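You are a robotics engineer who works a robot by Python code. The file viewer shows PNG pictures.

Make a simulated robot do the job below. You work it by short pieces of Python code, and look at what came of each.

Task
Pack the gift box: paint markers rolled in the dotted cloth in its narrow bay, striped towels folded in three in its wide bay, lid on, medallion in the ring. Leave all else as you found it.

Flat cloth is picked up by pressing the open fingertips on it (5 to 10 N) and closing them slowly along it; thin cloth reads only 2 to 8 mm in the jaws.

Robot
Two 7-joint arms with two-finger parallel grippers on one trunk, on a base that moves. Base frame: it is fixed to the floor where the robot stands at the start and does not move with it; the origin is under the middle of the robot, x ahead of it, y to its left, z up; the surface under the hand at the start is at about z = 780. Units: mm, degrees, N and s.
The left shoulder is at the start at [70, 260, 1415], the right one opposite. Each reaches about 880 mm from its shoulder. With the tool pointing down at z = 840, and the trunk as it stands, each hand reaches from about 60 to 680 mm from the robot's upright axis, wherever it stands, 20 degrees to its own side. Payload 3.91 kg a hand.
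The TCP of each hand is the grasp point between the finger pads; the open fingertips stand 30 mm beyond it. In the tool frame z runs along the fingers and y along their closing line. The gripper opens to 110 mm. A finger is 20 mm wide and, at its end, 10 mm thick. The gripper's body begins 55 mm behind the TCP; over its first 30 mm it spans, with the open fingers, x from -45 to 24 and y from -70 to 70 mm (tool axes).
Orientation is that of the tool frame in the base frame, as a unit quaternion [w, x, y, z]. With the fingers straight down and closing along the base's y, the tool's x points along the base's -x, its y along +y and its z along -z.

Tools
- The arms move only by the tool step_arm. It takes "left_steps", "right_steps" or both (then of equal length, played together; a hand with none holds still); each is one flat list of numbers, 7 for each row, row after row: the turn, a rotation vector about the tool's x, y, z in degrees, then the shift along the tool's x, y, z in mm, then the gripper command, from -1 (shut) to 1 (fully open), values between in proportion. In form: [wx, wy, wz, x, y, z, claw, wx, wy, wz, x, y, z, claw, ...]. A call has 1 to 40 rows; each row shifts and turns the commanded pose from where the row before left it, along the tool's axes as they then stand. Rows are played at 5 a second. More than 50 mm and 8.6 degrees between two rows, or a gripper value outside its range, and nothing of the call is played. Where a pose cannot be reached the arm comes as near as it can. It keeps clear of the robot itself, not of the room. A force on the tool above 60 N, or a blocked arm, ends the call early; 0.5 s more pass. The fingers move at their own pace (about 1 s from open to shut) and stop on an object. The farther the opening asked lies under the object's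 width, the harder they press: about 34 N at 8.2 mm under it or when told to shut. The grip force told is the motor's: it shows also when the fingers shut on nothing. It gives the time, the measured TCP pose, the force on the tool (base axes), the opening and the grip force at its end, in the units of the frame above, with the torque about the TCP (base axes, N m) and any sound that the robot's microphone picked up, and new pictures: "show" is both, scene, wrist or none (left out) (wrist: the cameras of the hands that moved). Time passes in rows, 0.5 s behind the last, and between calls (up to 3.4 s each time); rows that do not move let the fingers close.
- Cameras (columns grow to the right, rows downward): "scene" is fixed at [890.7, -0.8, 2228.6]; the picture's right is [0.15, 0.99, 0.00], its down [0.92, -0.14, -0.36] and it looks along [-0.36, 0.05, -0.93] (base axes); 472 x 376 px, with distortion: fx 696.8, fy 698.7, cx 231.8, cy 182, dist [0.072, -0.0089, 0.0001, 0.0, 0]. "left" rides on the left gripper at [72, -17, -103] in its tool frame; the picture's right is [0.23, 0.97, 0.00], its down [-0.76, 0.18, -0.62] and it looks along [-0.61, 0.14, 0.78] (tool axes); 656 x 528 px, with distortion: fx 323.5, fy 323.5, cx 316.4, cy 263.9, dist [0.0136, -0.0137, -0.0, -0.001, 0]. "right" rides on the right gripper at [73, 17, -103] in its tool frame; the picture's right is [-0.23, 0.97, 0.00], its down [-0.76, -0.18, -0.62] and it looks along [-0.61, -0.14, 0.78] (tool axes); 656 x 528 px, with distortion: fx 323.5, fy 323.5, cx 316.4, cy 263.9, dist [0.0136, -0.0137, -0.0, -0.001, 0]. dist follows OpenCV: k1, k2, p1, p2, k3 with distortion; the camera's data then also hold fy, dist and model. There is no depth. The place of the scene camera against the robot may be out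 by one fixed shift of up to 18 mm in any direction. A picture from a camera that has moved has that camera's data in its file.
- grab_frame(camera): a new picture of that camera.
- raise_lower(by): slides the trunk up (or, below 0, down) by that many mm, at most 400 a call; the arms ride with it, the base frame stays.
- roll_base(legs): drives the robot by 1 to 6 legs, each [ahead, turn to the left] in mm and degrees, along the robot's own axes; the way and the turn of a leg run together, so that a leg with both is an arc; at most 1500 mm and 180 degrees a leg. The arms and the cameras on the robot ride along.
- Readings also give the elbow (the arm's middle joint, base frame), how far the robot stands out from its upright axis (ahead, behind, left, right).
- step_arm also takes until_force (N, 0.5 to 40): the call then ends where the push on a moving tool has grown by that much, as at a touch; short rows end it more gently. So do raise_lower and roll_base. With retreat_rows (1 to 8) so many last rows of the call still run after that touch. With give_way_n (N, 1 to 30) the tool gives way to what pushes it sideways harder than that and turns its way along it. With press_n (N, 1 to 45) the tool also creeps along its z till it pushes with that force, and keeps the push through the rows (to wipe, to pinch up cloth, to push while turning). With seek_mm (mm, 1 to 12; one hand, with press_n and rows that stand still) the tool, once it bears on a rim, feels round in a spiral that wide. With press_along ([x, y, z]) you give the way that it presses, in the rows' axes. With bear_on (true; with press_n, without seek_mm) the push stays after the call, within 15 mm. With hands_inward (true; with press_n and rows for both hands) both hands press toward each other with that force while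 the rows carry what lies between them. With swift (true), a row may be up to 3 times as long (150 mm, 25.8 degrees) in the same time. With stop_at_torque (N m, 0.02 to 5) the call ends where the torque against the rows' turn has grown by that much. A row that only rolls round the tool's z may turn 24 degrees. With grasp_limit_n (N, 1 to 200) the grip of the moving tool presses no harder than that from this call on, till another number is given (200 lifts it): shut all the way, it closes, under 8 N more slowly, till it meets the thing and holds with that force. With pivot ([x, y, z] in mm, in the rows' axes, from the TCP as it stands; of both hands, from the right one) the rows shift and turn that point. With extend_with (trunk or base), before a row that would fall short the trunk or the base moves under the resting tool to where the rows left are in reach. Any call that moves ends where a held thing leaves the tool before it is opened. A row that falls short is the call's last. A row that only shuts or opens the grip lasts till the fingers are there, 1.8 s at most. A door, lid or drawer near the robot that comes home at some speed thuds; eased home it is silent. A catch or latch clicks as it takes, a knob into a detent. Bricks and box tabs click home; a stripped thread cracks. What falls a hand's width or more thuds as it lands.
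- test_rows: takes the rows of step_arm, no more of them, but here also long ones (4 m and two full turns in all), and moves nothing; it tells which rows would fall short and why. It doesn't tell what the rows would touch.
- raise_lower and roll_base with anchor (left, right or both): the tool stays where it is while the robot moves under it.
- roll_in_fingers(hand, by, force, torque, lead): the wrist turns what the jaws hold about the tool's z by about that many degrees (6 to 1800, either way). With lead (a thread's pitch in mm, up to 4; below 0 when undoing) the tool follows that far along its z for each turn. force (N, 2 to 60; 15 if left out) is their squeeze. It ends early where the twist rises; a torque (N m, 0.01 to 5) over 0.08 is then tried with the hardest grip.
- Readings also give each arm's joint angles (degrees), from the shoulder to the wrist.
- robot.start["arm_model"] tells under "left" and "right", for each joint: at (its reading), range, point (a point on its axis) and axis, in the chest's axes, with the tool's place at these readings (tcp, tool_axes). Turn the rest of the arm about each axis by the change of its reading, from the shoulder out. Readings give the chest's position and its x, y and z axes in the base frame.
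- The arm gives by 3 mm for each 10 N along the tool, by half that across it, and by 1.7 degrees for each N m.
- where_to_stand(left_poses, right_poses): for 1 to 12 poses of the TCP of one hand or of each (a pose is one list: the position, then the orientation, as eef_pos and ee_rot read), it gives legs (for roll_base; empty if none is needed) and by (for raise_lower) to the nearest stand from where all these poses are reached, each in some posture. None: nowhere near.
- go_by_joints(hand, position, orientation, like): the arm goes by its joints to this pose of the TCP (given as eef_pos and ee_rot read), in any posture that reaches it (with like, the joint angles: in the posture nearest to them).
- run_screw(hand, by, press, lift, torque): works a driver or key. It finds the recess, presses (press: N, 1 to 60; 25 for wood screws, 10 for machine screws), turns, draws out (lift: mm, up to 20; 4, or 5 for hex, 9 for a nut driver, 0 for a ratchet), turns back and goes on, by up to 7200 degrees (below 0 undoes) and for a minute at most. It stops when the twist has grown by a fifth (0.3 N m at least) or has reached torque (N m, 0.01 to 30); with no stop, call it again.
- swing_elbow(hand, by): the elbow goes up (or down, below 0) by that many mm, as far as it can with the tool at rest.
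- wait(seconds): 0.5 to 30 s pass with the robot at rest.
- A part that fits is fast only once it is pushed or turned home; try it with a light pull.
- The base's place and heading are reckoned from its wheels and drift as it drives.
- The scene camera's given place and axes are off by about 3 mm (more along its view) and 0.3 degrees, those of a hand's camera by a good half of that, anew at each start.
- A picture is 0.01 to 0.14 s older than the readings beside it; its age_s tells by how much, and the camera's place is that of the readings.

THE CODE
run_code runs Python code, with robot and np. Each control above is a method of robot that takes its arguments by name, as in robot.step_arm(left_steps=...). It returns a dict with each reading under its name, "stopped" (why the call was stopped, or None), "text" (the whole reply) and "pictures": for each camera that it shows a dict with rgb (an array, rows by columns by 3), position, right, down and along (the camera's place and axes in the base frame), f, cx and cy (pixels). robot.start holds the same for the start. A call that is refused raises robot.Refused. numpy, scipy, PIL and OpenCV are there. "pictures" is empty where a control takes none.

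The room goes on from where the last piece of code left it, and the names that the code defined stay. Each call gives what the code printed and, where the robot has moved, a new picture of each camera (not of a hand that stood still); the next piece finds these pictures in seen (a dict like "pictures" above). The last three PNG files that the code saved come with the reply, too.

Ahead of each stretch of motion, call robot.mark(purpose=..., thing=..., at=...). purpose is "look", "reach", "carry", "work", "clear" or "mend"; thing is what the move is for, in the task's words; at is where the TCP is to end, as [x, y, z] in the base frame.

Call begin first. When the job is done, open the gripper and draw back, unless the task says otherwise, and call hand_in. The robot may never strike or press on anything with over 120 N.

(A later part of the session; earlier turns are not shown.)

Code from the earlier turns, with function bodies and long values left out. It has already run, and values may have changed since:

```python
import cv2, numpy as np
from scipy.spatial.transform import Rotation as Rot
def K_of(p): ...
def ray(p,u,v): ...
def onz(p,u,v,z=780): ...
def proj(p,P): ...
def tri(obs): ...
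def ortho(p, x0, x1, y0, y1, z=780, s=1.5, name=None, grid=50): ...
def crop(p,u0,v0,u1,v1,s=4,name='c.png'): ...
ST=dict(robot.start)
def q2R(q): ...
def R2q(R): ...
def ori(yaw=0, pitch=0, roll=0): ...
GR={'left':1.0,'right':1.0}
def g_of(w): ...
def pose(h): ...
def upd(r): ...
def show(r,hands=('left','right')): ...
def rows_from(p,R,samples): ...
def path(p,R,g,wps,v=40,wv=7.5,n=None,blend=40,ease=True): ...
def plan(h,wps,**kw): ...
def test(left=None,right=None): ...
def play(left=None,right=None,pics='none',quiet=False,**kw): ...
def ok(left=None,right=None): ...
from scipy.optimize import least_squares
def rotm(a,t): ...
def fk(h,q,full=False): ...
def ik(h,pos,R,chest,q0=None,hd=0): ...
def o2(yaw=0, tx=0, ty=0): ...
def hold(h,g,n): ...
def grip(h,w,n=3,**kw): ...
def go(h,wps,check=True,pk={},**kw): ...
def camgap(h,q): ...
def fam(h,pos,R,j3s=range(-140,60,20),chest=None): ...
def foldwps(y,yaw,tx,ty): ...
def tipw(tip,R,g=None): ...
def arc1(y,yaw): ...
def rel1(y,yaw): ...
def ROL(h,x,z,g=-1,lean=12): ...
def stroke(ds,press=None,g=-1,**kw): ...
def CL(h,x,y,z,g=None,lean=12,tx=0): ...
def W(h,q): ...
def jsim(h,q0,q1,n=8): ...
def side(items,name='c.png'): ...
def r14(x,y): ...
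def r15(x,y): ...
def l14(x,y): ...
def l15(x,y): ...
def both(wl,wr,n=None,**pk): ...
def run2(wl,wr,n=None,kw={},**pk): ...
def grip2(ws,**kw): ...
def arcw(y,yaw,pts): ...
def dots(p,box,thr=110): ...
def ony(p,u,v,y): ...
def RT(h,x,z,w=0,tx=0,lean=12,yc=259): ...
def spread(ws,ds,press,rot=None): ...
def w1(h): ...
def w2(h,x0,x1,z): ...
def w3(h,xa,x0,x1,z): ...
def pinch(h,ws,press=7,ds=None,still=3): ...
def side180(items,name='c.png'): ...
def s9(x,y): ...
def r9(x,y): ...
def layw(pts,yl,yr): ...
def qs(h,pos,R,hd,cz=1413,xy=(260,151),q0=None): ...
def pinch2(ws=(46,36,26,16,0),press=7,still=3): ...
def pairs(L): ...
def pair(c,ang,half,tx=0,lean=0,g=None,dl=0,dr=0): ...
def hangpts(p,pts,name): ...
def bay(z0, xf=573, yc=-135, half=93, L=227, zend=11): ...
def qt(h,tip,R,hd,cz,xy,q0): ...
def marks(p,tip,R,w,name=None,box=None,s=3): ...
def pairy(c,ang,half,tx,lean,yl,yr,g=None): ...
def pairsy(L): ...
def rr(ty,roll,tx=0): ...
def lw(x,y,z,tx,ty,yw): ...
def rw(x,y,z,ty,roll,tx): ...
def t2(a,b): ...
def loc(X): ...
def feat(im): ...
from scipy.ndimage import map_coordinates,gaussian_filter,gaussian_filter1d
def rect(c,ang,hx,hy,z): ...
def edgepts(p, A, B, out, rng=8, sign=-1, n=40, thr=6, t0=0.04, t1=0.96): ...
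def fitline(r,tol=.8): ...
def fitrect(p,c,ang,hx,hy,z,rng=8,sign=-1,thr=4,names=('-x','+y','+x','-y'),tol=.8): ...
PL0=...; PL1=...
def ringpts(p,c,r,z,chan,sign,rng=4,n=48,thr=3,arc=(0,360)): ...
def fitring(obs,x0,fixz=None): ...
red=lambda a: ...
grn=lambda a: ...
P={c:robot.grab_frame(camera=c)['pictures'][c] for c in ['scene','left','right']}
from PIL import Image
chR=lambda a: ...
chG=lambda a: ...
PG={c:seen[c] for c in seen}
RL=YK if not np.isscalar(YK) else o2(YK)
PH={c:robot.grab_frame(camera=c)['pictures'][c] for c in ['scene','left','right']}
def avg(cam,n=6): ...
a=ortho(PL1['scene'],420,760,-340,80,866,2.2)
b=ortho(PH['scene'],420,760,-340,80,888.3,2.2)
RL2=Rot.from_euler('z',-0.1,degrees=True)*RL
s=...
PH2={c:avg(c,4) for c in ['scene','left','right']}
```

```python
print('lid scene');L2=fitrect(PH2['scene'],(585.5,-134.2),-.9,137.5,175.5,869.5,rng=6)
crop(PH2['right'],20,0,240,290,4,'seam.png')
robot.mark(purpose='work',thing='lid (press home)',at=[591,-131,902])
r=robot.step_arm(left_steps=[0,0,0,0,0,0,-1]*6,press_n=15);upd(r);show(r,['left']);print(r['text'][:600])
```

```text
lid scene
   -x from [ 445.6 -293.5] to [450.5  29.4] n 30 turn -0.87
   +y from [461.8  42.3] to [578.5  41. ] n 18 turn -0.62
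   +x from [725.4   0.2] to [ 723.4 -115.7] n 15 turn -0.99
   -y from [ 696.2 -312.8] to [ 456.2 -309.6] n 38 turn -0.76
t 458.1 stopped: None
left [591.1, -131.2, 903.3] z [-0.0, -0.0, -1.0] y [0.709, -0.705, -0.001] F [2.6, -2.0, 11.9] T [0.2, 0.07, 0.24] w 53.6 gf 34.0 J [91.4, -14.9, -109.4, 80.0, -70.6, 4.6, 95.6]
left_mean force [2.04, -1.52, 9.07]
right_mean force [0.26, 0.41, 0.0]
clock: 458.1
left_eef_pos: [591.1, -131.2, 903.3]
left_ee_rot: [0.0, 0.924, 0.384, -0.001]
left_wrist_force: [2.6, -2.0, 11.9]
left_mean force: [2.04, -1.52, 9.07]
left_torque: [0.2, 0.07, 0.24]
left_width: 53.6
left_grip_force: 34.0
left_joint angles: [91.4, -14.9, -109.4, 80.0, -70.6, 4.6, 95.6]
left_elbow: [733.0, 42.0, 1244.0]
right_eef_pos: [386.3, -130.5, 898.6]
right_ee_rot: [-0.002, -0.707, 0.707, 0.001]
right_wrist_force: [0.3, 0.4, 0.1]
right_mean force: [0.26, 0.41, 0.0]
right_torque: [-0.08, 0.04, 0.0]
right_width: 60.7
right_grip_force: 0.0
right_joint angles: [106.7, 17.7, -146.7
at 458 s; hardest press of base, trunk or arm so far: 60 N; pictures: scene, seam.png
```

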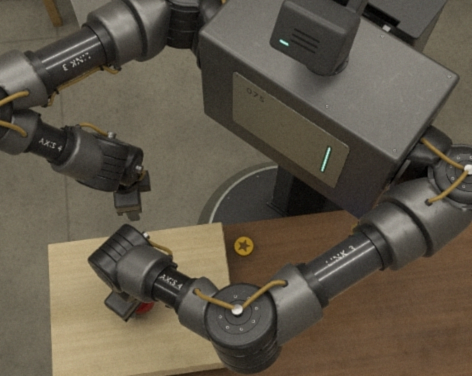

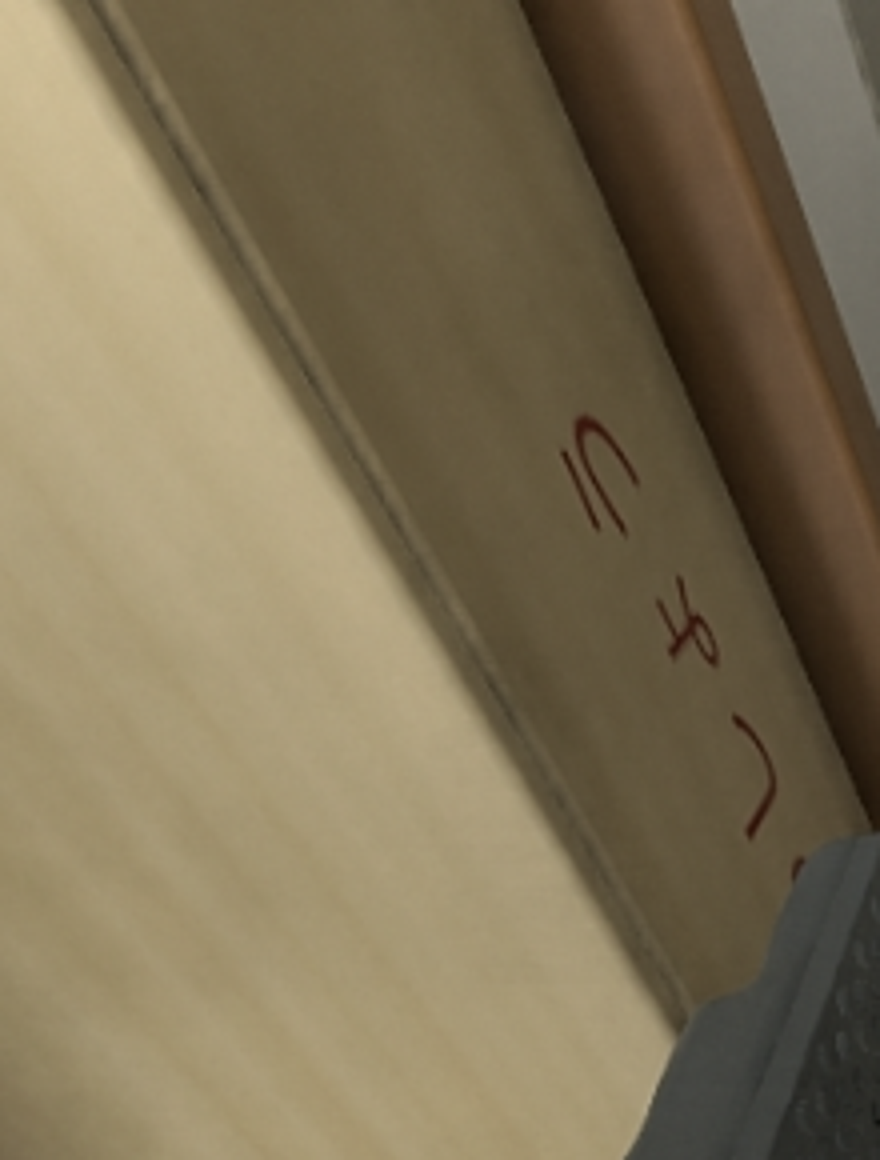

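```python
pK,RK=pose('left')
R90=o2(90)
pl,Rl=pose('left')
GRl=GR['left']
sl=[(pl,Rl,g_of(80))]*2+path(pl,Rl,g_of(80),[(pl+[0,0,55],Rl,g_of(84)),(np.array([800.,130.,1010.]),Rl,1.0)],v=34,blend=30)
pr,Rr=pose('right')
sr=path(pr,Rr,GR['right'],[(np.array([410.,-60.,925.]),R90,g_of(61)),(np.array([462.,55.,925.]),R90,g_of(61)),(np.array([487.,90.,905.]),R90,g_of(61))],n=len(sl),blend=30)
print(len(sl),len(sr))
for a,b in zip(sl,sr): print(np.round(a[0]),np.round(b[0]))
print(ok(left=sl,right=sr))
print(ST['right_joint angles'],ST['right_elbow'])
for pos in ([410,-60,925],[462,55,925],[487,90,905],[487,88,814],[591,-131,930]):
    print(pos,qs('right',np.array(pos,float),R90,-45.2,1243,(334.4,249.4)))
print(qs('left',np.array([800.,130,1010]),Rl,-45.2,1243,(334.4,249.4)))
```

```text
15 15
[ 591. -131.  903.] [ 389. -122.  902.]
[ 591. -131.  903.] [ 395. -106.  908.]
[ 591. -131.  920.] [400. -89. 914.]
[ 594. -127.  950.] [406. -73. 920.]
[ 609. -108.  963.] [412. -56. 923.]
[630. -82. 968.] [419. -39. 925.]
[651. -56. 973.] [427. -22. 925.]
[672. -30. 978.] [435.  -5. 925.]
[693.  -4. 983.] [442.  11. 925.]
[713.  22. 989.] [450.  28. 925.]
[734.  48. 994.] [458.  45. 924.]
[755.  74. 999.] [466.  60. 921.]
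[ 776.  100. 1004.] [476.  74. 914.]
[ 793.  121. 1008.] [484.  85. 908.]
[ 800.  130. 1010.] [487.  90. 905.]
right hand would fall short: row 2, 3, 4, 5 (row 2: joint 3, 4 at its end (1 is at the shoulder); short by 20.0 mm and 0.0 degrees; another posture of the arm reaches the last pose; with extend_with the robot looks for a place from which the rows are in reach)
[106.7, 17.7, -146.7, 143.7, -42.1, -26.2, 60.6] [382.9, -306.0, 1327.0]
[410, -60, 925] ([113, -3, -145, 142, -33, -18, 76], 29.3, [476, -212, 1367])
[462, 55, 925] ([107, -19, -120, 142, -54, -16, 107], 0.0, [544, -116, 1329])
[487, 90, 905] ([96, -21, -114, 134, -67, -14, 106], 0.0, [555, -112, 1266])
[487, 88, 814] ([80, -19, -124, 123, -68, -24, 95], 0.0, [543, -123, 1166])
[591, -131, 930] ([110, 3, -132, 111, -46, 6, 57], 0.0, [455, -241, 1355])
([111, 37, -114, 131, -71, 6, 91], 0.0, [927, 316, 1347])
at 458 s; hardest press of base, trunk or arm so far: 60 N; pictures: scene
```

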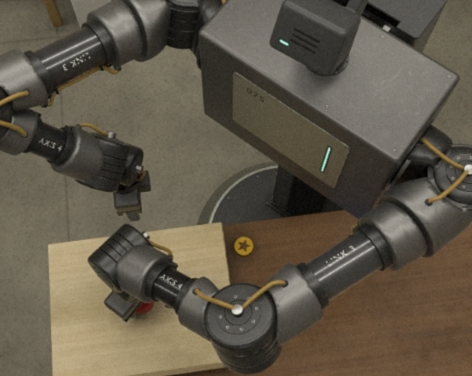

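```python
g61=g_of(61)
sr0=path(pr,Rr,GR['right'],[(np.array([408.,-132.,918.]),R90,g61),(np.array([482.,-70.,922.]),R90,g61),(np.array([485.,50.,922.]),R90,g61),(np.array([487.,90.,905.]),R90,g61)],v=26,blend=35)
sr=[(pr,Rr,g61)]*4+sr0
sl2=sl+[sl[-1]]*(len(sr)-len(sl))
for a,b in zip(sl2,sr): print(np.round(a[0]),np.round(b[0]),qs('right',b[0],R90,-45.2,1243,(334.4,249.4)))
print(ok(left=sl2,right=sr))
```

```text
[ 591. -131.  903.] [ 386. -130.  899.] ([106, 19, -145, 142, -43, -24, 59], 8.4, [375, -311, 1322])
[ 591. -131.  903.] [ 386. -130.  899.] ([106, 19, -145, 142, -43, -24, 59], 8.4, [375, -311, 1322])
[ 591. -131.  920.] [ 386. -130.  899.] ([106, 19, -145, 142, -43, -24, 59], 8.4, [375, -311, 1322])
[ 594. -127.  950.] [ 386. -130.  899.] ([106, 19, -145, 142, -43, -24, 59], 8.4, [375, -311, 1322])
[ 609. -108.  963.] [ 396. -131.  907.] ([109, 17, -145, 142, -42, -22, 60], 6.3, [381, -303, 1337])
[630. -82. 968.] [ 414. -126.  918.] ([112, 13, -145, 142, -40, -19, 63], 1.1, [399, -285, 1359])
[651. -56. 973.] [ 433. -111.  919.] ([109, 12, -138, 141, -46, -18, 68], 0.0, [410, -282, 1346])
[672. -30. 978.] [452. -95. 920.] ([109, 9, -134, 139, -48, -16, 72], 0.0, [429, -268, 1344])
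[693.  -4. 983.] [469. -78. 921.] ([110, 4, -134, 138, -46, -14, 75], 0.0, [451, -247, 1350])
[713.  22. 989.] [479. -58. 922.] ([107, 3, -128, 137, -51, -13, 79], 0.0, [464, -239, 1336])
[734.  48. 994.] [483. -34. 922.] ([106, -1, -125, 137, -54, -13, 84], 0.0, [482, -222, 1329])
[755.  74. 999.] [484. -10. 922.] ([106, -6, -125, 138, -53, -14, 89], 0.0, [502, -194, 1331])
[ 776.  100. 1004.] [484.  15. 922.] ([102, -9, -119, 138, -60, -13, 95], 0.0, [515, -183, 1308])
[ 793.  121. 1008.] [485.  40. 921.] ([104, -14, -119, 138, -58, -13, 99], 0.0, [532, -152, 1313])
[ 800.  130. 1010.] [486.  64. 916.] ([101, -18, -116, 137, -62, -13, 103], 0.0, [544, -132, 1296])
[ 800.  130. 1010.] [487.  82. 908.] ([93, -18, -111, 135, -72, -13, 105], 0.0, [549, -130, 1250])
[ 800.  130. 1010.] [487.  90. 905.] ([96, -21, -114, 134, -67, -14, 106], 0.0, [555, -112, 1266])
every row is in reach
at 458 s; hardest press of base, trunk or arm so far: 60 N; pictures: scene
```

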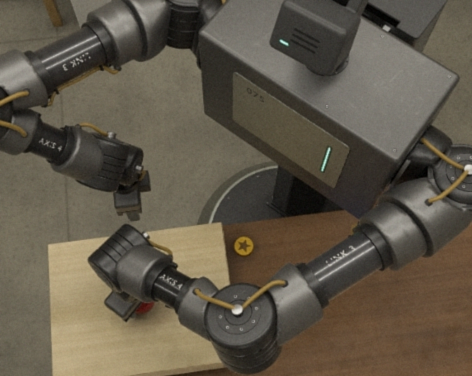

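```python
robot.mark(purpose='clear',thing='lid',at=[800,130,1010])
r=play(left=sl2[:4],right=sr[:4]) if False else None
robot.mark(purpose='reach',thing='medallion (right hand; the left lets go of the lid and draws back)',at=[487,90,905])
r=play(left=sl2,right=sr)
PM0={c:avg(c,4) for c in ['scene','left','right']}
```

```text
t 462.8 stopped: None
left [801.0, 130.5, 1003.7] z [0.0, -0.0, -1.0] y [0.704, -0.71, 0.004] F [0.3, 0.3, 0.0] T [-0.04, 0.02, 0.01] w 107.4 gf 0.0 J [111.1, 36.7, -115.0, 130.8, -70.1, 4.9, 91.1]
right [487.0, 90.5, 905.5] z [-0.0, -0.0, -1.0] y [-1.0, 0.0, 0.001] F [0.4, 0.5, -0.2] T [-0.06, 0.05, 0.0] w 60.7 gf 0.1 J [96.5, -21.2, -114.6, 134.5, -66.0, -13.8, 106.3]
at 463 s; hardest press of base, trunk or arm so far: 60 N; pictures: scene, right, left
```

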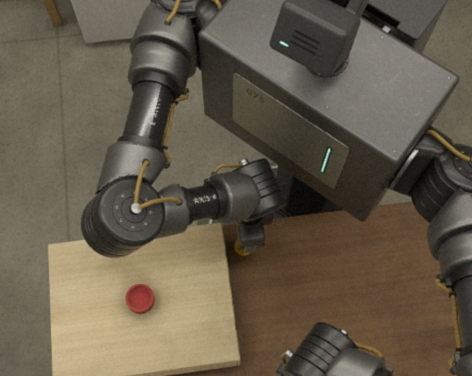

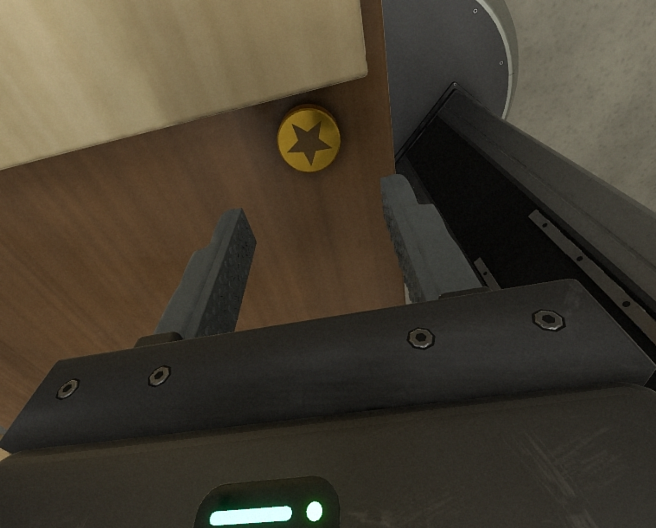

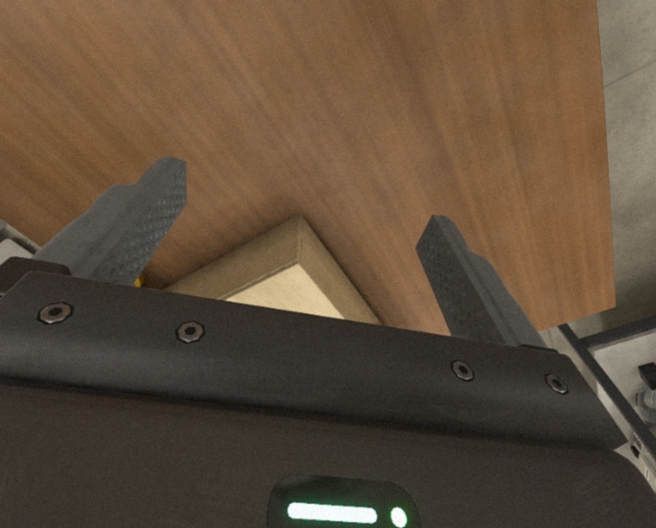

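```python
pm=PM0['right']
crop(pm,265,90,355,185,9,'med.png')
c=onz(pm,309,140,787);print(c)
for z in (785,786,787,788,789):
    U=ringpts(pm,c,21,z,chG,-1,rng=3,n=48,thr=3,arc=(0,180))
    print(z,len(U),fitring([(pm,U)],[*c[:2],z,21],fixz=z))
print('lid edge');fitrect(pm,(589,-131.5),-.4,137.5,175.5,870,rng=8)
tp,R=pose('right');marks(pm,tp+R.apply([0,0,30]),R,60.7,'m.png',(180,80,460,300),3)
crop(PM0['left'],200,190,400,330,5,'corner.png')
```

```text
[490.6  86.  787. ]
785 48 (array([491.4,  87.4, 785. ,  21. ]), 0.1422130229737668)
786 48 (array([491.3,  87.1, 786. ,  21. ]), 0.11646800462794538)
787 48 (array([491.2,  86.8, 787. ,  20.9]), 0.11414678985019933)
788 48 (array([491.2,  86.5, 788. ,  20.8]), 0.09101808495876718)
789 48 (array([491.1,  86.2, 789. ,  20.6]), 0.09254404829713181)
lid edge
   +y from [463.7  42.6] to [606.4  42. ] n 23 turn -0.27
at 463 s; hardest press of base, trunk or arm so far: 60 N; pictures: med.png, m.png, corner.png
```

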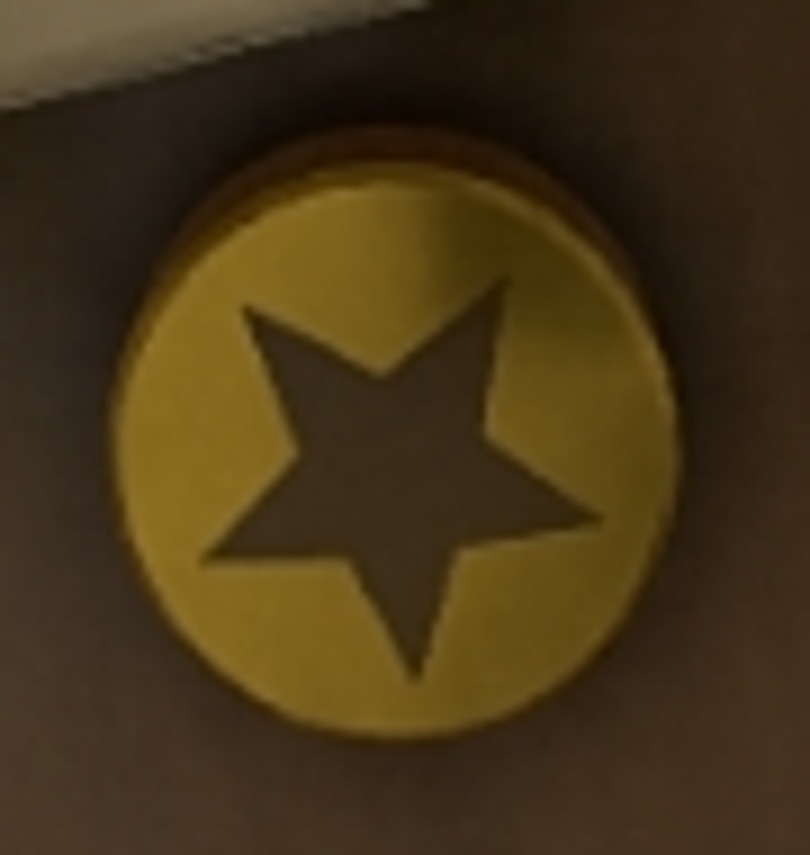

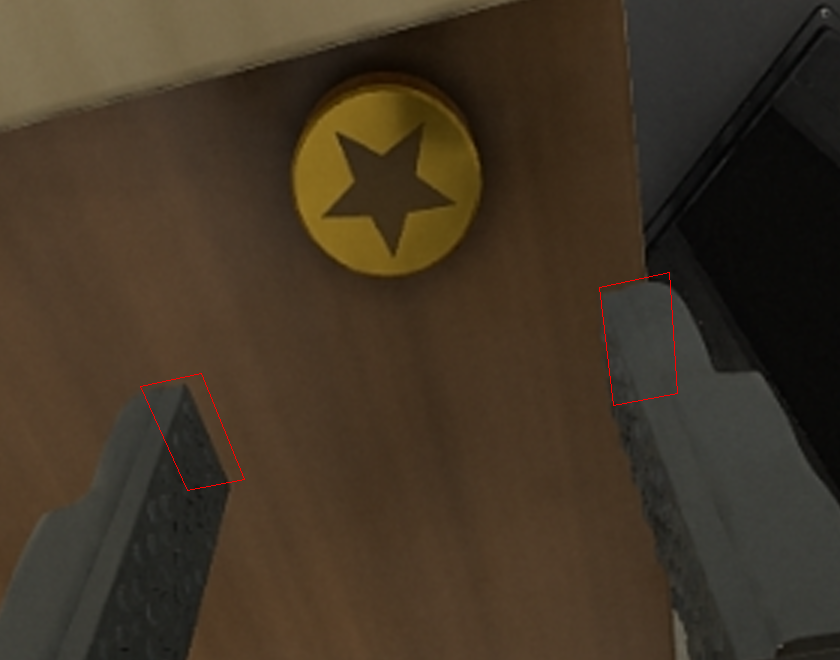

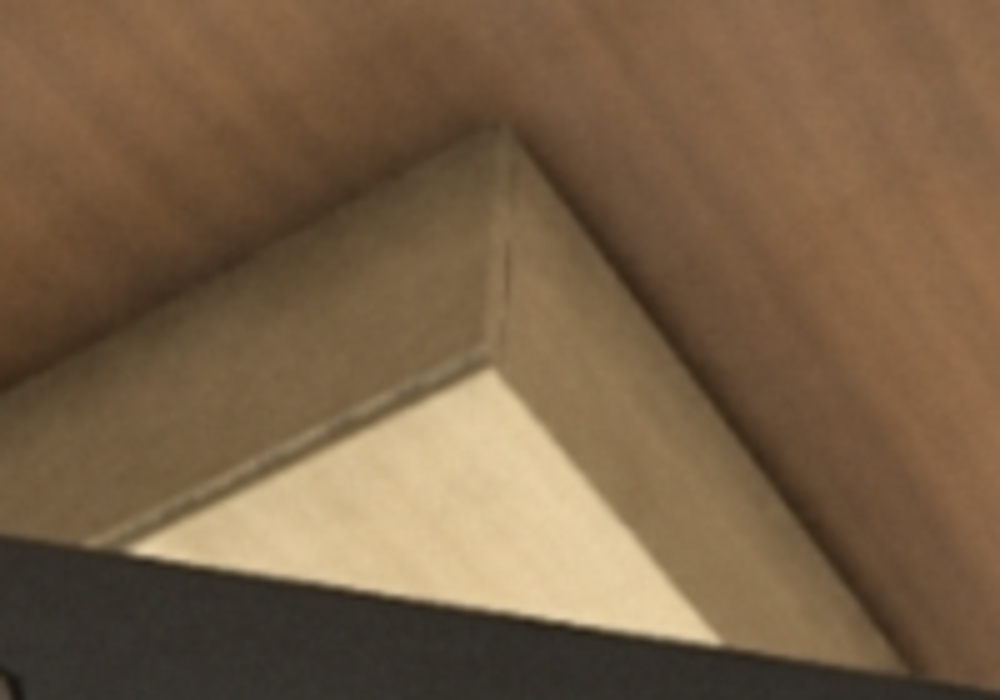

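```python
star=np.array([[243,305],[505,277],[605,519],[416,686],[199,562]])/9+[265-.5,90-.5]
for z in (786,788,790,792,794):
    S_=np.array([onz(pm,u,v,z) for u,v in star]);print(z,'star c',S_.mean(0).round(2),np.linalg.norm(S_-S_.mean(0),axis=1).round(2))
foot=np.array([[385,123],[300,138],[470,133],[230,182],[540,165]])/9+[265-.5,90-.5]
F_=np.array([onz(pm,u,v,780) for u,v in foot]);print(F_.round(1))
for z in (786,788,790,792,794):
    S_=np.array([onz(pm,u,v,z) for u,v in star]).mean(0)
    sides=[onz(pm,*(np.array(a)/9+[264.5,89.5]),z-1) for a in ([108,455],[684,455],[400,745])]
    print(z,'foot r',np.linalg.norm(F_[:,:2]-S_[:2],axis=1).round(2),'top r',[round(np.linalg.norm(a[:2]-S_[:2]),2) for a in sides])
g=pm['rgb'].astype(float)[90:185,265:355];g=np.clip(g*2.8,0,255).astype(np.uint8)
Image.fromarray(g).resize((810,855),Image.BICUBIC).save('med2.png')
crop(PH2['scene'],228,230,262,262,20,'meds.png')
```

```text
786 star c [491.6  87.7 786. ] [16.2 16.3 16.3 16.4 16.4]
788 star c [491.4  87.1 788. ] [16.  16.1 16.2 16.2 16.2]
790 star c [491.2  86.4 790. ] [15.9 16.  16.  16.1 16.1]
792 star c [491.   85.8 792. ] [15.7 15.8 15.9 15.9 15.9]
794 star c [490.8  85.2 794. ] [15.6 15.7 15.7 15.8 15.8]
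[[486.7  65.3 780. ]
 [492.9  64.9 780. ]
 [480.9  67.3 780. ]
 [498.6  66.6 780. ]
 [476.5  70.6 780. ]]
786 foot r [22.9 22.8 23.  22.3 22.8] top r [np.float64(21.49), np.float64(21.87), np.float64(21.55)]
788 foot r [22.2 22.2 22.3 21.7 22.2] top r [np.float64(21.3), np.float64(21.68), np.float64(21.37)]
790 foot r [21.6 21.6 21.7 21.2 21.7] top r [np.float64(21.11), np.float64(21.48), np.float64(21.18)]
792 foot r [20.9 21.  21.1 20.7 21.1] top r [np.float64(20.92), np.float64(21.28), np.float64(20.99)]
794 foot r [20.3 20.4 20.4 20.2 20.5] top r [np.float64(20.73), np.float64(21.09), np.float64(20.8)]
at 463 s; hardest press of base, trunk or arm so far: 60 N; pictures: med2.png, meds.png
```

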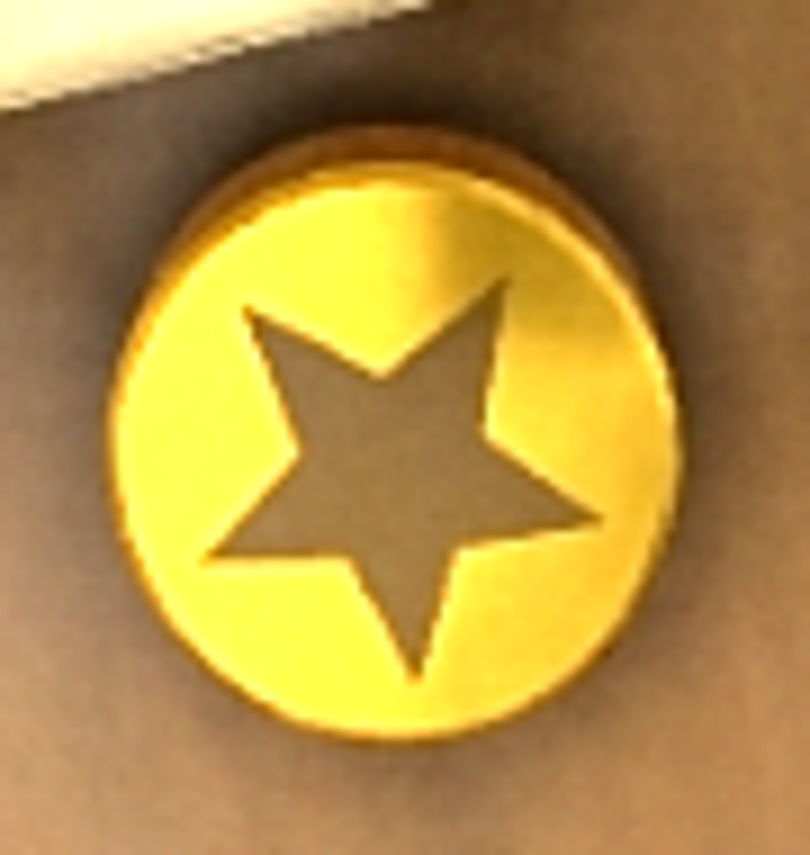

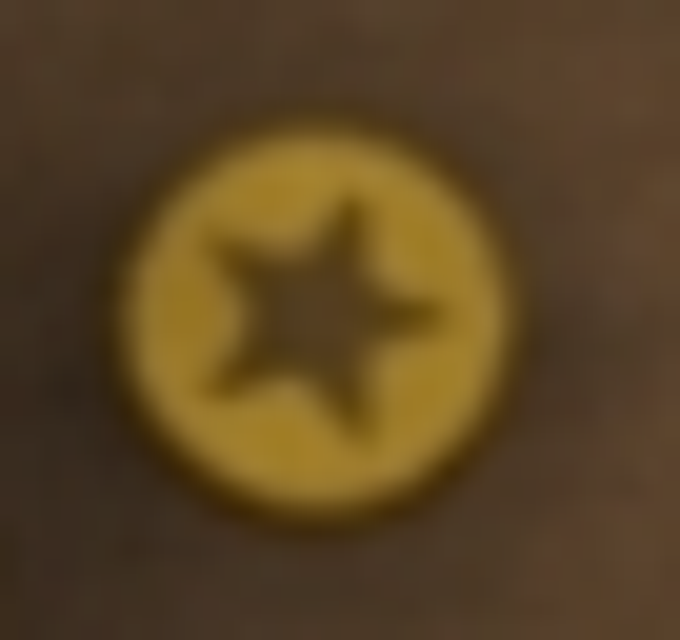

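```python
tg=np.array([489.4,84.8,816.8])
robot.mark(purpose='reach',thing='medallion',at=tg.round().tolist())
s=plan('right',[(np.array([489.2,85.3,850.]),R90,g_of(58)),(tg,R90,g_of(56))],v=20)
print(len(s),ok(right=s))
r=play(right=s)
PM1=avg('right',3);Image.fromarray(PM1['rgb']).save('pre.png')
if r['stopped'] is None and abs(r['right_eef_pos'][2]-816.8)<1.5:
    r=grip('right',0,2);show(r,['right'])
```

```text
6 every row is in reach
t 464.3 stopped: None
right [489.4, 83.3, 815.7] z [-0.0, -0.0, -1.0] y [-1.0, -0.001, 0.003] F [0.5, 0.8, -0.1] T [-0.11, 0.05, 0.01] w 57.7 gf 0.0 J [78.2, -16.5, -122.3, 122.7, -71.2, -24.8, 93.1]
grip right 39.3 33.8 [0.1, 0.8, 0.5] [489.9, 83.9, 816.2] None
t 465.5 stopped: None
right [489.9, 83.9, 816.2] z [-0.0, -0.0, -1.0] y [-1.0, -0.001, 0.003] F [0.1, 0.8, 0.5] T [-0.11, 0.01, 0.01] w 39.3 gf 33.8 J [78.3, -16.6, -122.2, 122.6, -71.2, -24.7, 93.1]
left_mean force [0.31, -0.1, -0.03]
right_mean force [0.1, 0.75, 0.26]
at 466 s; hardest press of base, trunk or arm so far: 60 N; pictures: scene, right, pre.png
```

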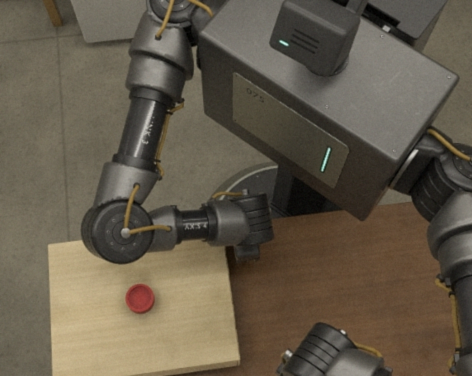

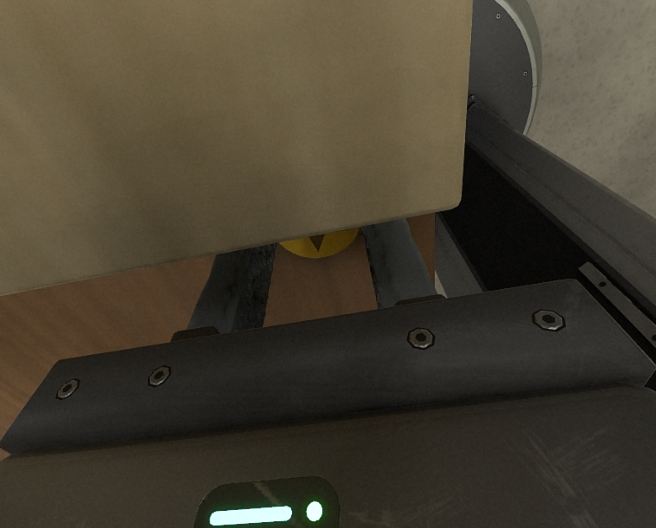

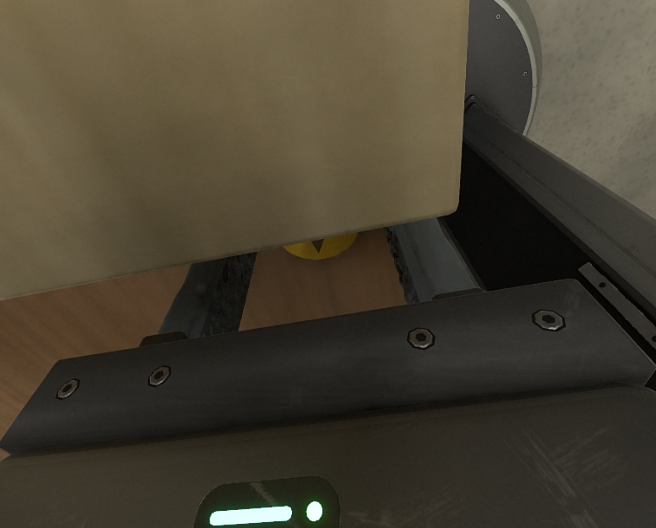

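```python
pMg,_=pose('right')
tg=np.array([590.5,-131.5,940.])
robot.mark(purpose='carry',thing='medallion',at=tg.round().tolist())
s=plan('right',[(np.array([492.,84.,935.]),R90,-1),(np.array([570.,-88.,950.]),R90,-1),(tg,R90,-1)],v=28,blend=28)
for q in s: print(np.round(q[0],1),'bottom',round(q[0][2]-36.2,1))
t=ok(right=s);print(t)
if 'every row' in t:
    r=play(right=s)
    PM2={c:avg(c,4) for c in ['scene','right']}
    crop(PM2['right'],230,120,410,280,5,'hov.png')
```

```text
[490.1  83.9 829.3] bottom 793.1
[490.6  83.9 855.5] bottom 819.3
[491.1  84.  881.6] bottom 845.4
[491.5  84.  907.8] bottom 871.6
[494.5  78.1 928. ] bottom 891.8
[502.4  61.1 936.9] bottom 900.7
[513.1  37.4 939.1] bottom 902.9
[523.9  13.6 941.1] bottom 904.9
[534.7 -10.2 943.2] bottom 907.0
[545.5 -33.9 945.3] bottom 909.1
[556.3 -57.7 947.4] bottom 911.2
[567.1 -81.4 948.6] bottom 912.4
[ 577.9 -104.8  946. ] bottom 909.8
[ 586.7 -123.4  941.9] bottom 905.7
[ 590.5 -131.5  940. ] bottom 903.8
every row is in reach
t 468.9 stopped: None
right [589.2, -132.3, 940.3] z [0.01, -0.0, -1.0] y [-1.0, -0.003, -0.006] F [-0.2, 0.5, -1.1] T [-0.09, -0.03, 0.0] w 39.3 gf 34.3 J [99.8, 11.5, -112.9, 111.1, -67.0, 1.3, 52.9]
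at 469 s; hardest press of base, trunk or arm so far: 60 N; pictures: scene, right, hov.png
```

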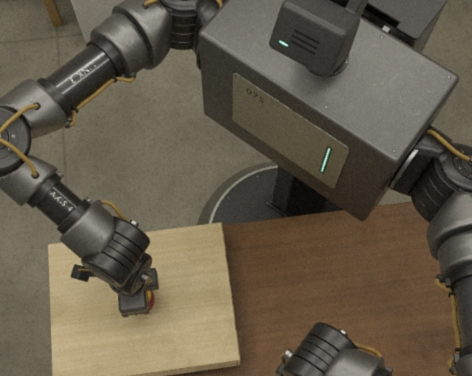

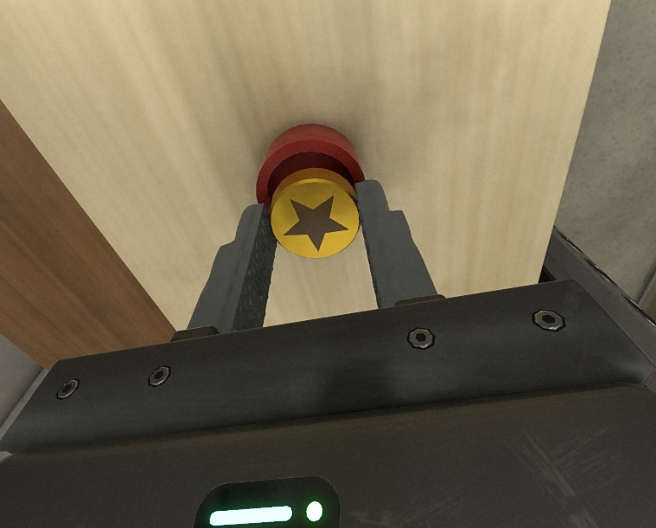

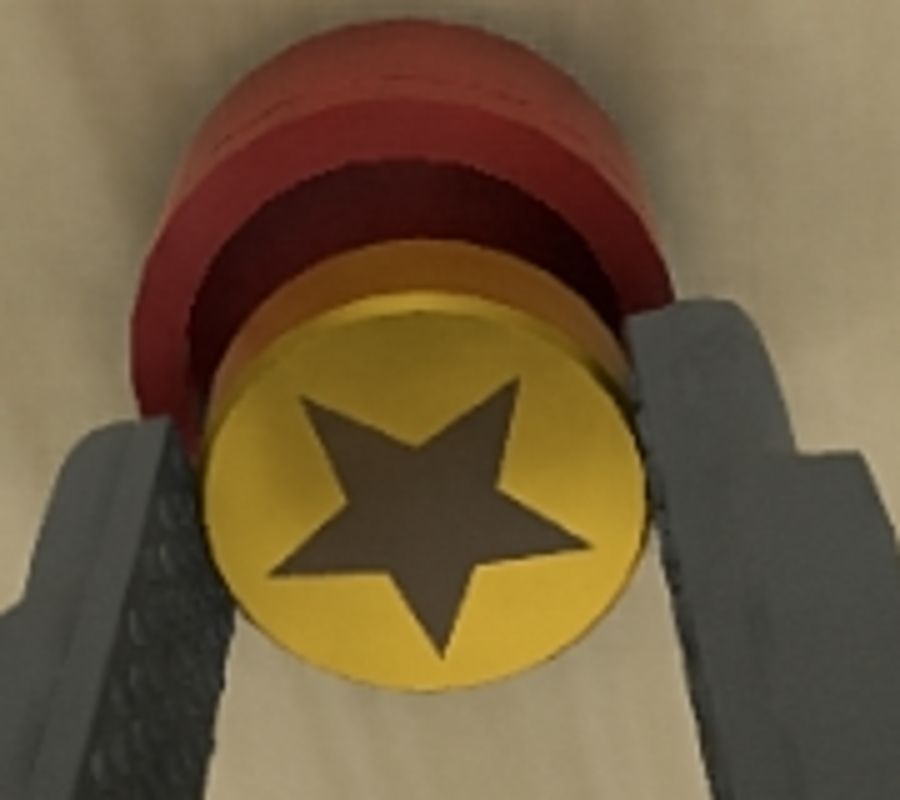

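```python
ph=PM2['right'];tp,R=pose('right')
def px(a): return np.array(a,float)/5+[230-.5+.1,120-.5+.1]
st=px([[300,394],[519,376],[596,547],[443,662],[266,576]])
for dz in (22,24,26):
    S_=np.array([onz(ph,u,v,tp[2]-dz) for u,v in st]);print(dz,'star c',S_.mean(0).round(2),np.linalg.norm(S_-S_.mean(0),axis=1).round(2))
mc=np.array([onz(ph,u,v,tp[2]-24.2) for u,v in st]).mean(0)
# medallion foot (near arc) and far top edge
Uf=ringpts(ph,mc,21,tp[2]-36.2,chG,-1,rng=2.5,n=30,thr=3,arc=(215,325))
Ut=ringpts(ph,mc,21,tp[2]-25.2,lambda a:a[...,2],+1,rng=2.5,n=30,thr=3,arc=(35,145))
print('foot r',np.round(np.median([np.linalg.norm(onz(ph,u,v,tp[2]-36.2)[:2]-mc[:2]) for u,v in Uf]),2),len(Uf),'far r',np.round(np.median([np.linalg.norm(onz(ph,u,v,tp[2]-25.2)[:2]-mc[:2]) for u,v in Ut]),2),len(Ut))
for z in (866,869.5,873):
    print('lid z',z);o=fitrect(ph,(590,-131.5),-.4,137.5,175.5,z,rng=10)
c0=np.array([591,-132.])
Ui=ringpts(ph,c0,23,890,chR,+1,rng=3.5,n=50,thr=3,arc=(195,365))
Uo=ringpts(ph,c0,28,890,chG,+1,rng=3,n=60,thr=3,arc=(200,365))
Ub=ringpts(ph,c0,28,869.5,chG,+1,rng=3.5,n=40,thr=3,arc=(215,325))
print(len(Ui),len(Uo),len(Ub))
for z in (887,889,891,893):
    print(z,'inner',fitring([(ph,Ui)],[*c0,z,23],fixz=z),'outer',fitring([(ph,Uo)],[*c0,z,28],fixz=z))
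print('foot',fitring([(ph,Ub)],[*c0,869.5,28],fixz=869.5))
im=cv2.resize(ph['rgb'][110:280,230:410],None,fx=5,fy=5,interpolation=cv2.INTER_CUBIC)
for U,col in((Uf,(0,255,0)),(Ut,(0,0,255)),(Ui,(0,255,255)),(Uo,(255,255,255)),(Ub,(255,0,255))):
    for u,v in U: cv2.circle(im,(int((u-230+.5)*5),int((v-110+.5)*5)),2,col,-1)
Image.fromarray(im).save('fit.png')
```

```text
22 star c [ 590.5 -130.3  918.3] [16.1 16.  15.9 16.3 16.1]
24 star c [ 590.8 -129.2  916.3] [16.3 16.2 16.2 16.6 16.3]
26 star c [ 591.1 -128.   914.3] [16.6 16.5 16.4 16.9 16.6]
foot r 21.39 30 far r 21.1 30
lid z 866
   -x from [ 448.5 -283.7] to [451.  -18.7] n 20 turn -0.54
   +x from [735.7 -20.7] to [ 735.4 -194.6] n 22 turn -0.11
lid z 869.5
   -x from [ 452.  -167.8] to [453.5 -18.8] n 19 turn -0.59
   +x from [732.4 -29. ] to [ 732.2 -194.6] n 21 turn -0.08
lid z 873
   -x from [ 454.4 -167.8] to [455.9 -18.8] n 19 turn -0.57
   +x from [729.2 -29. ] to [ 729.  -186.3] n 20 turn -0.1
47 60 40
887 inner (array([ 593.1, -128.9,  887. ,   23.3]), 0.09100478924200317) outer (array([ 593.2, -128.8,  887. ,   29.1]), 0.05707652217837911)
889 inner (array([ 592.8, -129.8,  889. ,   23. ]), 0.08997005926421409) outer (array([ 592.9, -129.7,  889. ,   28.7]), 0.05635890568886914)
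891 inner (array([ 592.5, -130.8,  891. ,   22.7]), 0.0889274622736167) outer (array([ 592.6, -130.7,  891. ,   28.3]), 0.05564056716728771)
893 inner (array([ 592.2, -131.8,  893. ,   22.4]), 0.08789132462027283) outer (array([ 592.4, -131.6,  893. ,   27.9]), 0.054923494013127794)
foot (array([ 591.8, -133.6,  869.5,   26.6]), 0.1013710571571238)
at 469 s; hardest press of base, trunk or arm so far: 60 N; pictures: fit.png
```

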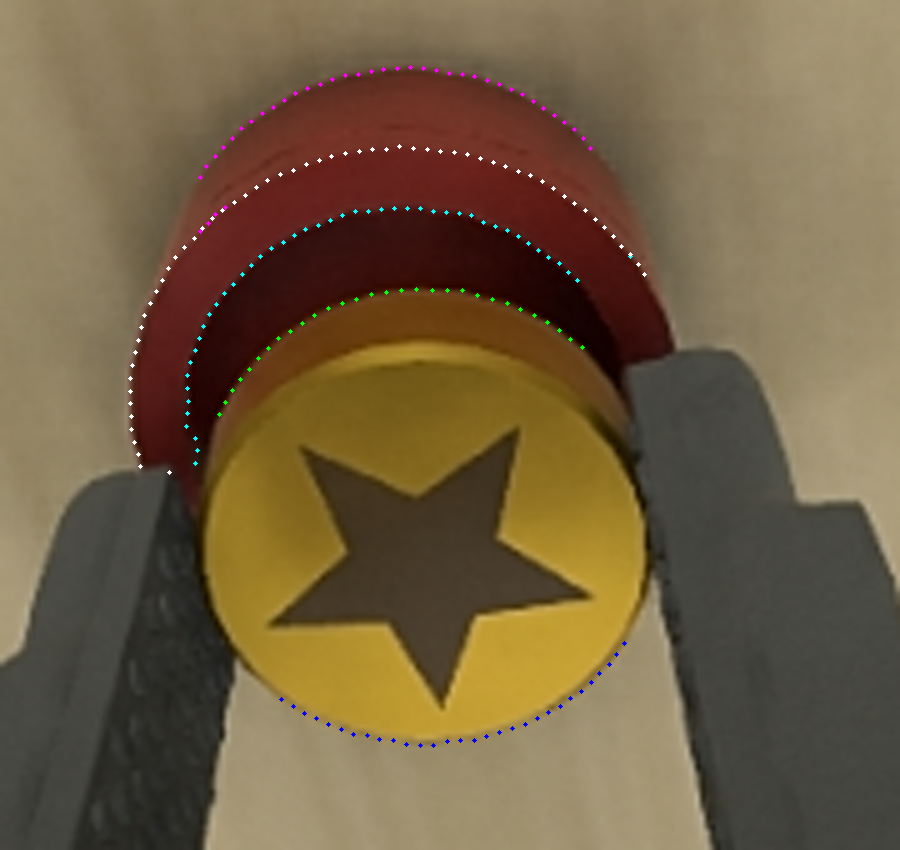

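```python
def refit(p,c,r,z,chan,sign,arcs,rng=2.0,thr=2):
    x=[c[0],c[1],z,r]
    for it in range(3):
        U=np.concatenate([ringpts(p,x[:2],x[3],z,chan,sign,rng=rng if it else 3.,n=int((a[1]-a[0])/3),thr=thr,arc=a).reshape(-1,2) for a in arcs])
        x,e=fitring([(p,U)],x,fixz=z)
    return x,e,U
print('knob outer (left cam)')
res={}
for nm,p,c in(('PL0',PL0['left'],(884.5,-129)),('PL1',P['left'],(884.5,-130)),('PG',PG['left'],(884.5,-131))):
    x,e,U=refit(p,c,27.6,814,chG,+1,[(0,360)],rng=1.2);res[nm]=(p,U)
    print(nm,p['position'],x.round(2),round(e,3),len(U),[round(fitring([(p,U)],x,fixz=z)[0][3],2) for z in (810,814,818,822)])
print('knob inner (left cam)')
for nm,p,c in(('PL0',PL0['left'],(884.5,-129)),('PL1',P['left'],(884.5,-130)),('PG',PG['left'],(884.5,-131))):
    x,e,U=refit(p,c,22.5,814,chR,+1,[(0,360)],rng=1.2)
    print(nm,x.round(2),round(e,3),len(U),[round(fitring([(p,U)],x,fixz=z)[0][3],2) for z in (810,814,818,822)])
print('scene')
ps=PM0['scene'];L3=fitrect(ps,(585.5,-135),-.9,137.5,175.5,869.5,rng=6)
for z in (889,892,895):
    x,e,U=refit(ps,(586,-135),27.6,z,chG,+1,[(60,300)],rng=3,thr=1);print(z,x.round(2),round(e,2),len(U))
crop(ps,120,278,160,318,18,'ks.png');crop(PG['left'],230,140,390,300,5,'kg.png')
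```

```text
knob outer (left cam)
PL0 [ 928.   -68.6 1036.9] [ 883.9 -129.8  814.    27.7] 0.102 113 [np.float64(28.17), np.float64(27.67), np.float64(27.18), np.float64(26.68)]
PL1 [928.2 -67.7 968.2] [ 883.6 -131.2  814.    28.2] 0.089 109 [np.float64(28.92), np.float64(28.19), np.float64(27.46), np.float64(26.73)]
PG [926.9 -68.5 928.7] [ 883.5 -132.6  814.    28.8] 0.12 107 [np.float64(29.79), np.float64(28.79), np.float64(27.79), np.float64(26.79)]
knob inner (left cam)
PL0 [ 884.  -129.7  814.    22.4] 0.07 120 [np.float64(22.78), np.float64(22.38), np.float64(21.98), np.float64(21.57)]
PL1 [ 883.6 -131.2  814.    22.7] 0.091 120 [np.float64(23.28), np.float64(22.7), np.float64(22.11), np.float64(21.52)]
PG [ 883.5 -132.7  814.    23.1] 0.094 120 [np.float64(23.86), np.float64(23.06), np.float64(22.26), np.float64(21.45)]
scene
   -x from [ 445.5 -294.3] to [451.   28.6] n 13 turn -0.98
   +y from [461.8  42.6] to [714.7  38.9] n 38 turn -0.85
   +x from [726.   24.3] to [ 723.8 -116.5] n 18 turn -0.89
   -y from [ 696.2 -313.2] to [ 456.2 -309.6] n 38 turn -0.85
889 [ 585.4 -135.9  889.    27.6] 0.32 80
892 [ 586.  -135.6  892.    27.5] 0.31 80
895 [ 586.7 -135.3  895.    27.5] 0.31 80
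at 469 s; hardest press of base, trunk or arm so far: 60 N; pictures: ks.png, kg.png
```

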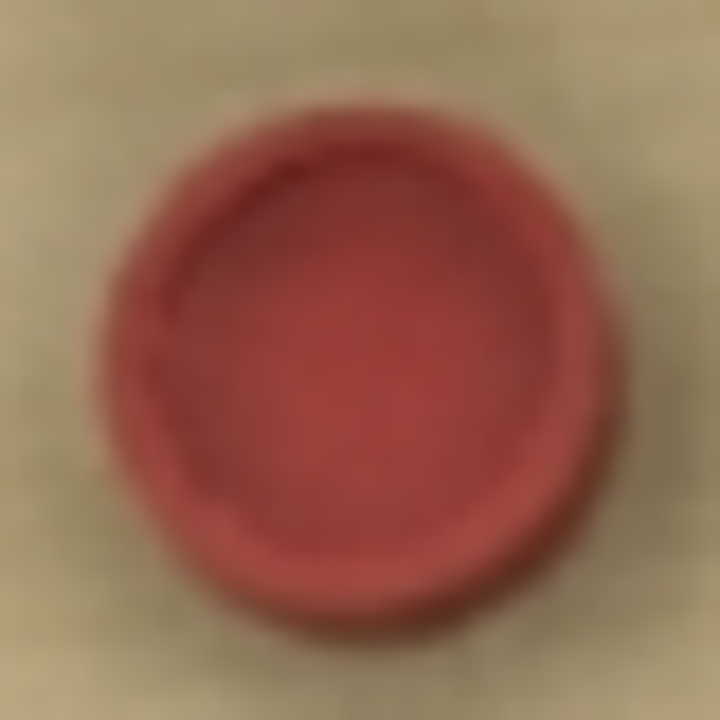

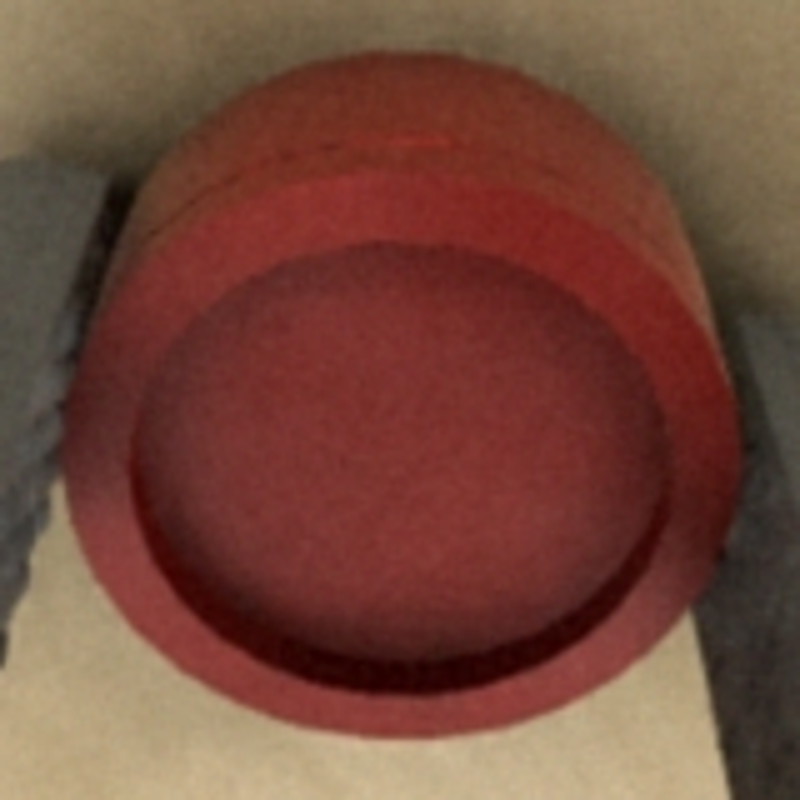

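```python
def starfit(p,S0,z):
    g=gaussian_filter(p['rgb'].astype(np.float32)[...,0]+p['rgb'].astype(np.float32)[...,1],0.5)
    c=S0.mean(0);Ro=np.linalg.norm(S0-c,axis=1).mean();a0=np.arctan2(*(S0[0]-c)[1::-1]);x=np.array([c[0],c[1],Ro,Ro*.42,a0])
    def verts(x): return np.array([[x[0]+x[2+k%2]*np.cos(x[4]+k*np.pi/5),x[1]+x[2+k%2]*np.sin(x[4]+k*np.pi/5)] for k in range(10)])
    for it in range(3):
        V=verts(x);pts=[]
        for k in range(10):
            A,B=V[k],V[(k+1)%10];e=(B-A)/np.linalg.norm(B-A);o=np.array([e[1],-e[0]]);ds=np.arange(-1.6,1.61,.05)
            for t in np.linspace(.3,.7,7):
                Q=A+(B-A)*t+ds[:,None]*o;uv=proj(p,np.c_[Q,np.full(len(Q),z)])
                d=gaussian_filter1d(map_coordinates(g,[uv[:,1],uv[:,0]],order=3),3,order=1);pts.append((k,Q[d.argmax()]))
        def f(x):
            V=verts(x);out=[]
            for k,Q in pts:
                A,B=V[k],V[(k+1)%10];e=(B-A)/np.linalg.norm(B-A);out.append((Q-A)@[e[1],-e[0]])
            return out
        rr=least_squares(f,x,loss='soft_l1',f_scale=.1);x=rr.x
    return x,np.median(np.abs(rr.fun))
for d in (0,3,6,9):
    zt=792+d;zh=tp[2]-24.2+d
    a,ea=starfit(pm,np.array([onz(pm,u,v,zt) for u,v in star]),zt)
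    b,eb=starfit(ph,np.array([onz(ph,u,v,zh) for u,v in st]),zh)
    Ua=ringpts(pm,a[:2],21,zt-1.5,lambda a:a[...,0]-a[...,2],-1,rng=2.5,n=40,thr=2,arc=(20,160))
    Ub_=ringpts(ph,b[:2],21-.16*d,zh-1.5,lambda a:a[...,0]-a[...,2],-1,rng=2.5,n=40,thr=2,arc=(30,150))
    ra=np.median([np.linalg.norm(onz(pm,u,v,zt-1.5)[:2]-a[:2]) for u,v in Ua]);rb=np.median([np.linalg.norm(onz(ph,u,v,zh-1.5)[:2]-b[:2]) for u,v in Ub_])
    print(d,'table',(a[:2]-pMg[:2]).round(2),a[2:4].round(2),round(ra,2),'| hand',(b[:2]-tp[:2]).round(2),b[2:4].round(2),round(rb,2),'abs',b[:2].round(2),round(ea,3),round(eb,3))
    print('    foot r at depth below top',{t:round(np.median([np.linalg.norm(onz(ph,u,v,zh-t)[:2]-b[:2]) for u,v in Uf]),2) for t in (9,11,13,15)})
for z in (897,899,901): print(z,'inner',fitring([(ph,Ui)],[*c0,z,23],fixz=z)[0].round(2),'outer',fitring([(ph,Uo)],[*c0,z,28],fixz=z)[0].round(2))
print(R.as_matrix().round(4))
```

```text
0 table [1.1 1.9] [16.   7.1] 20.61 | hand [1.6 3.2] [16.3  7.2] 21.11 abs [ 590.9 -129.1] 0.048 0.048
    foot r at depth below top {9: np.float64(22.33), 11: np.float64(21.62), 13: np.float64(20.96), 15: np.float64(20.31)}
3 table [0.8 1. ] [15.8  7. ] 20.31 | hand [1.2 1.4] [15.9  7. ] 20.63 abs [ 590.4 -130.9] 0.049 0.047
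    foot r at depth below top {9: np.float64(21.73), 11: np.float64(21.01), 13: np.float64(20.37), 15: np.float64(19.72)}
6 table [0.5 0.1] [15.6  6.9] 20.11 | hand [ 0.8 -0.3] [15.5  6.8] 20.15 abs [ 590.  -132.7] 0.045 0.048
    foot r at depth below top {9: np.float64(21.13), 11: np.float64(20.41), 13: np.float64(19.77), 15: np.float64(19.12)}
9 table [ 0.2 -0.8] [15.3  6.8] 19.81 | hand [ 0.3 -2.1] [15.2  6.7] 19.67 abs [ 589.5 -134.4] 0.049 0.026
    foot r at depth below top {9: np.float64(20.53), 11: np.float64(19.87), 13: np.float64(19.18), 15: np.float64(18.53)}
897 inner [ 591.7 -133.7  897.    21.8] outer [ 591.8 -133.6  897.    27.2]
899 inner [ 591.4 -134.7  899.    21.5] outer [ 591.5 -134.5  899.    26.8]
901 inner [ 591.2 -135.6  901.    21.2] outer [ 591.3 -135.5  901.    26.4]
[[ 0. -1.  0.]
 [-1. -0. -0.]
 [ 0. -0. -1.]]
at 469 s; hardest press of base, trunk or arm so far: 60 N; pictures: none, as the robot has not moved
```

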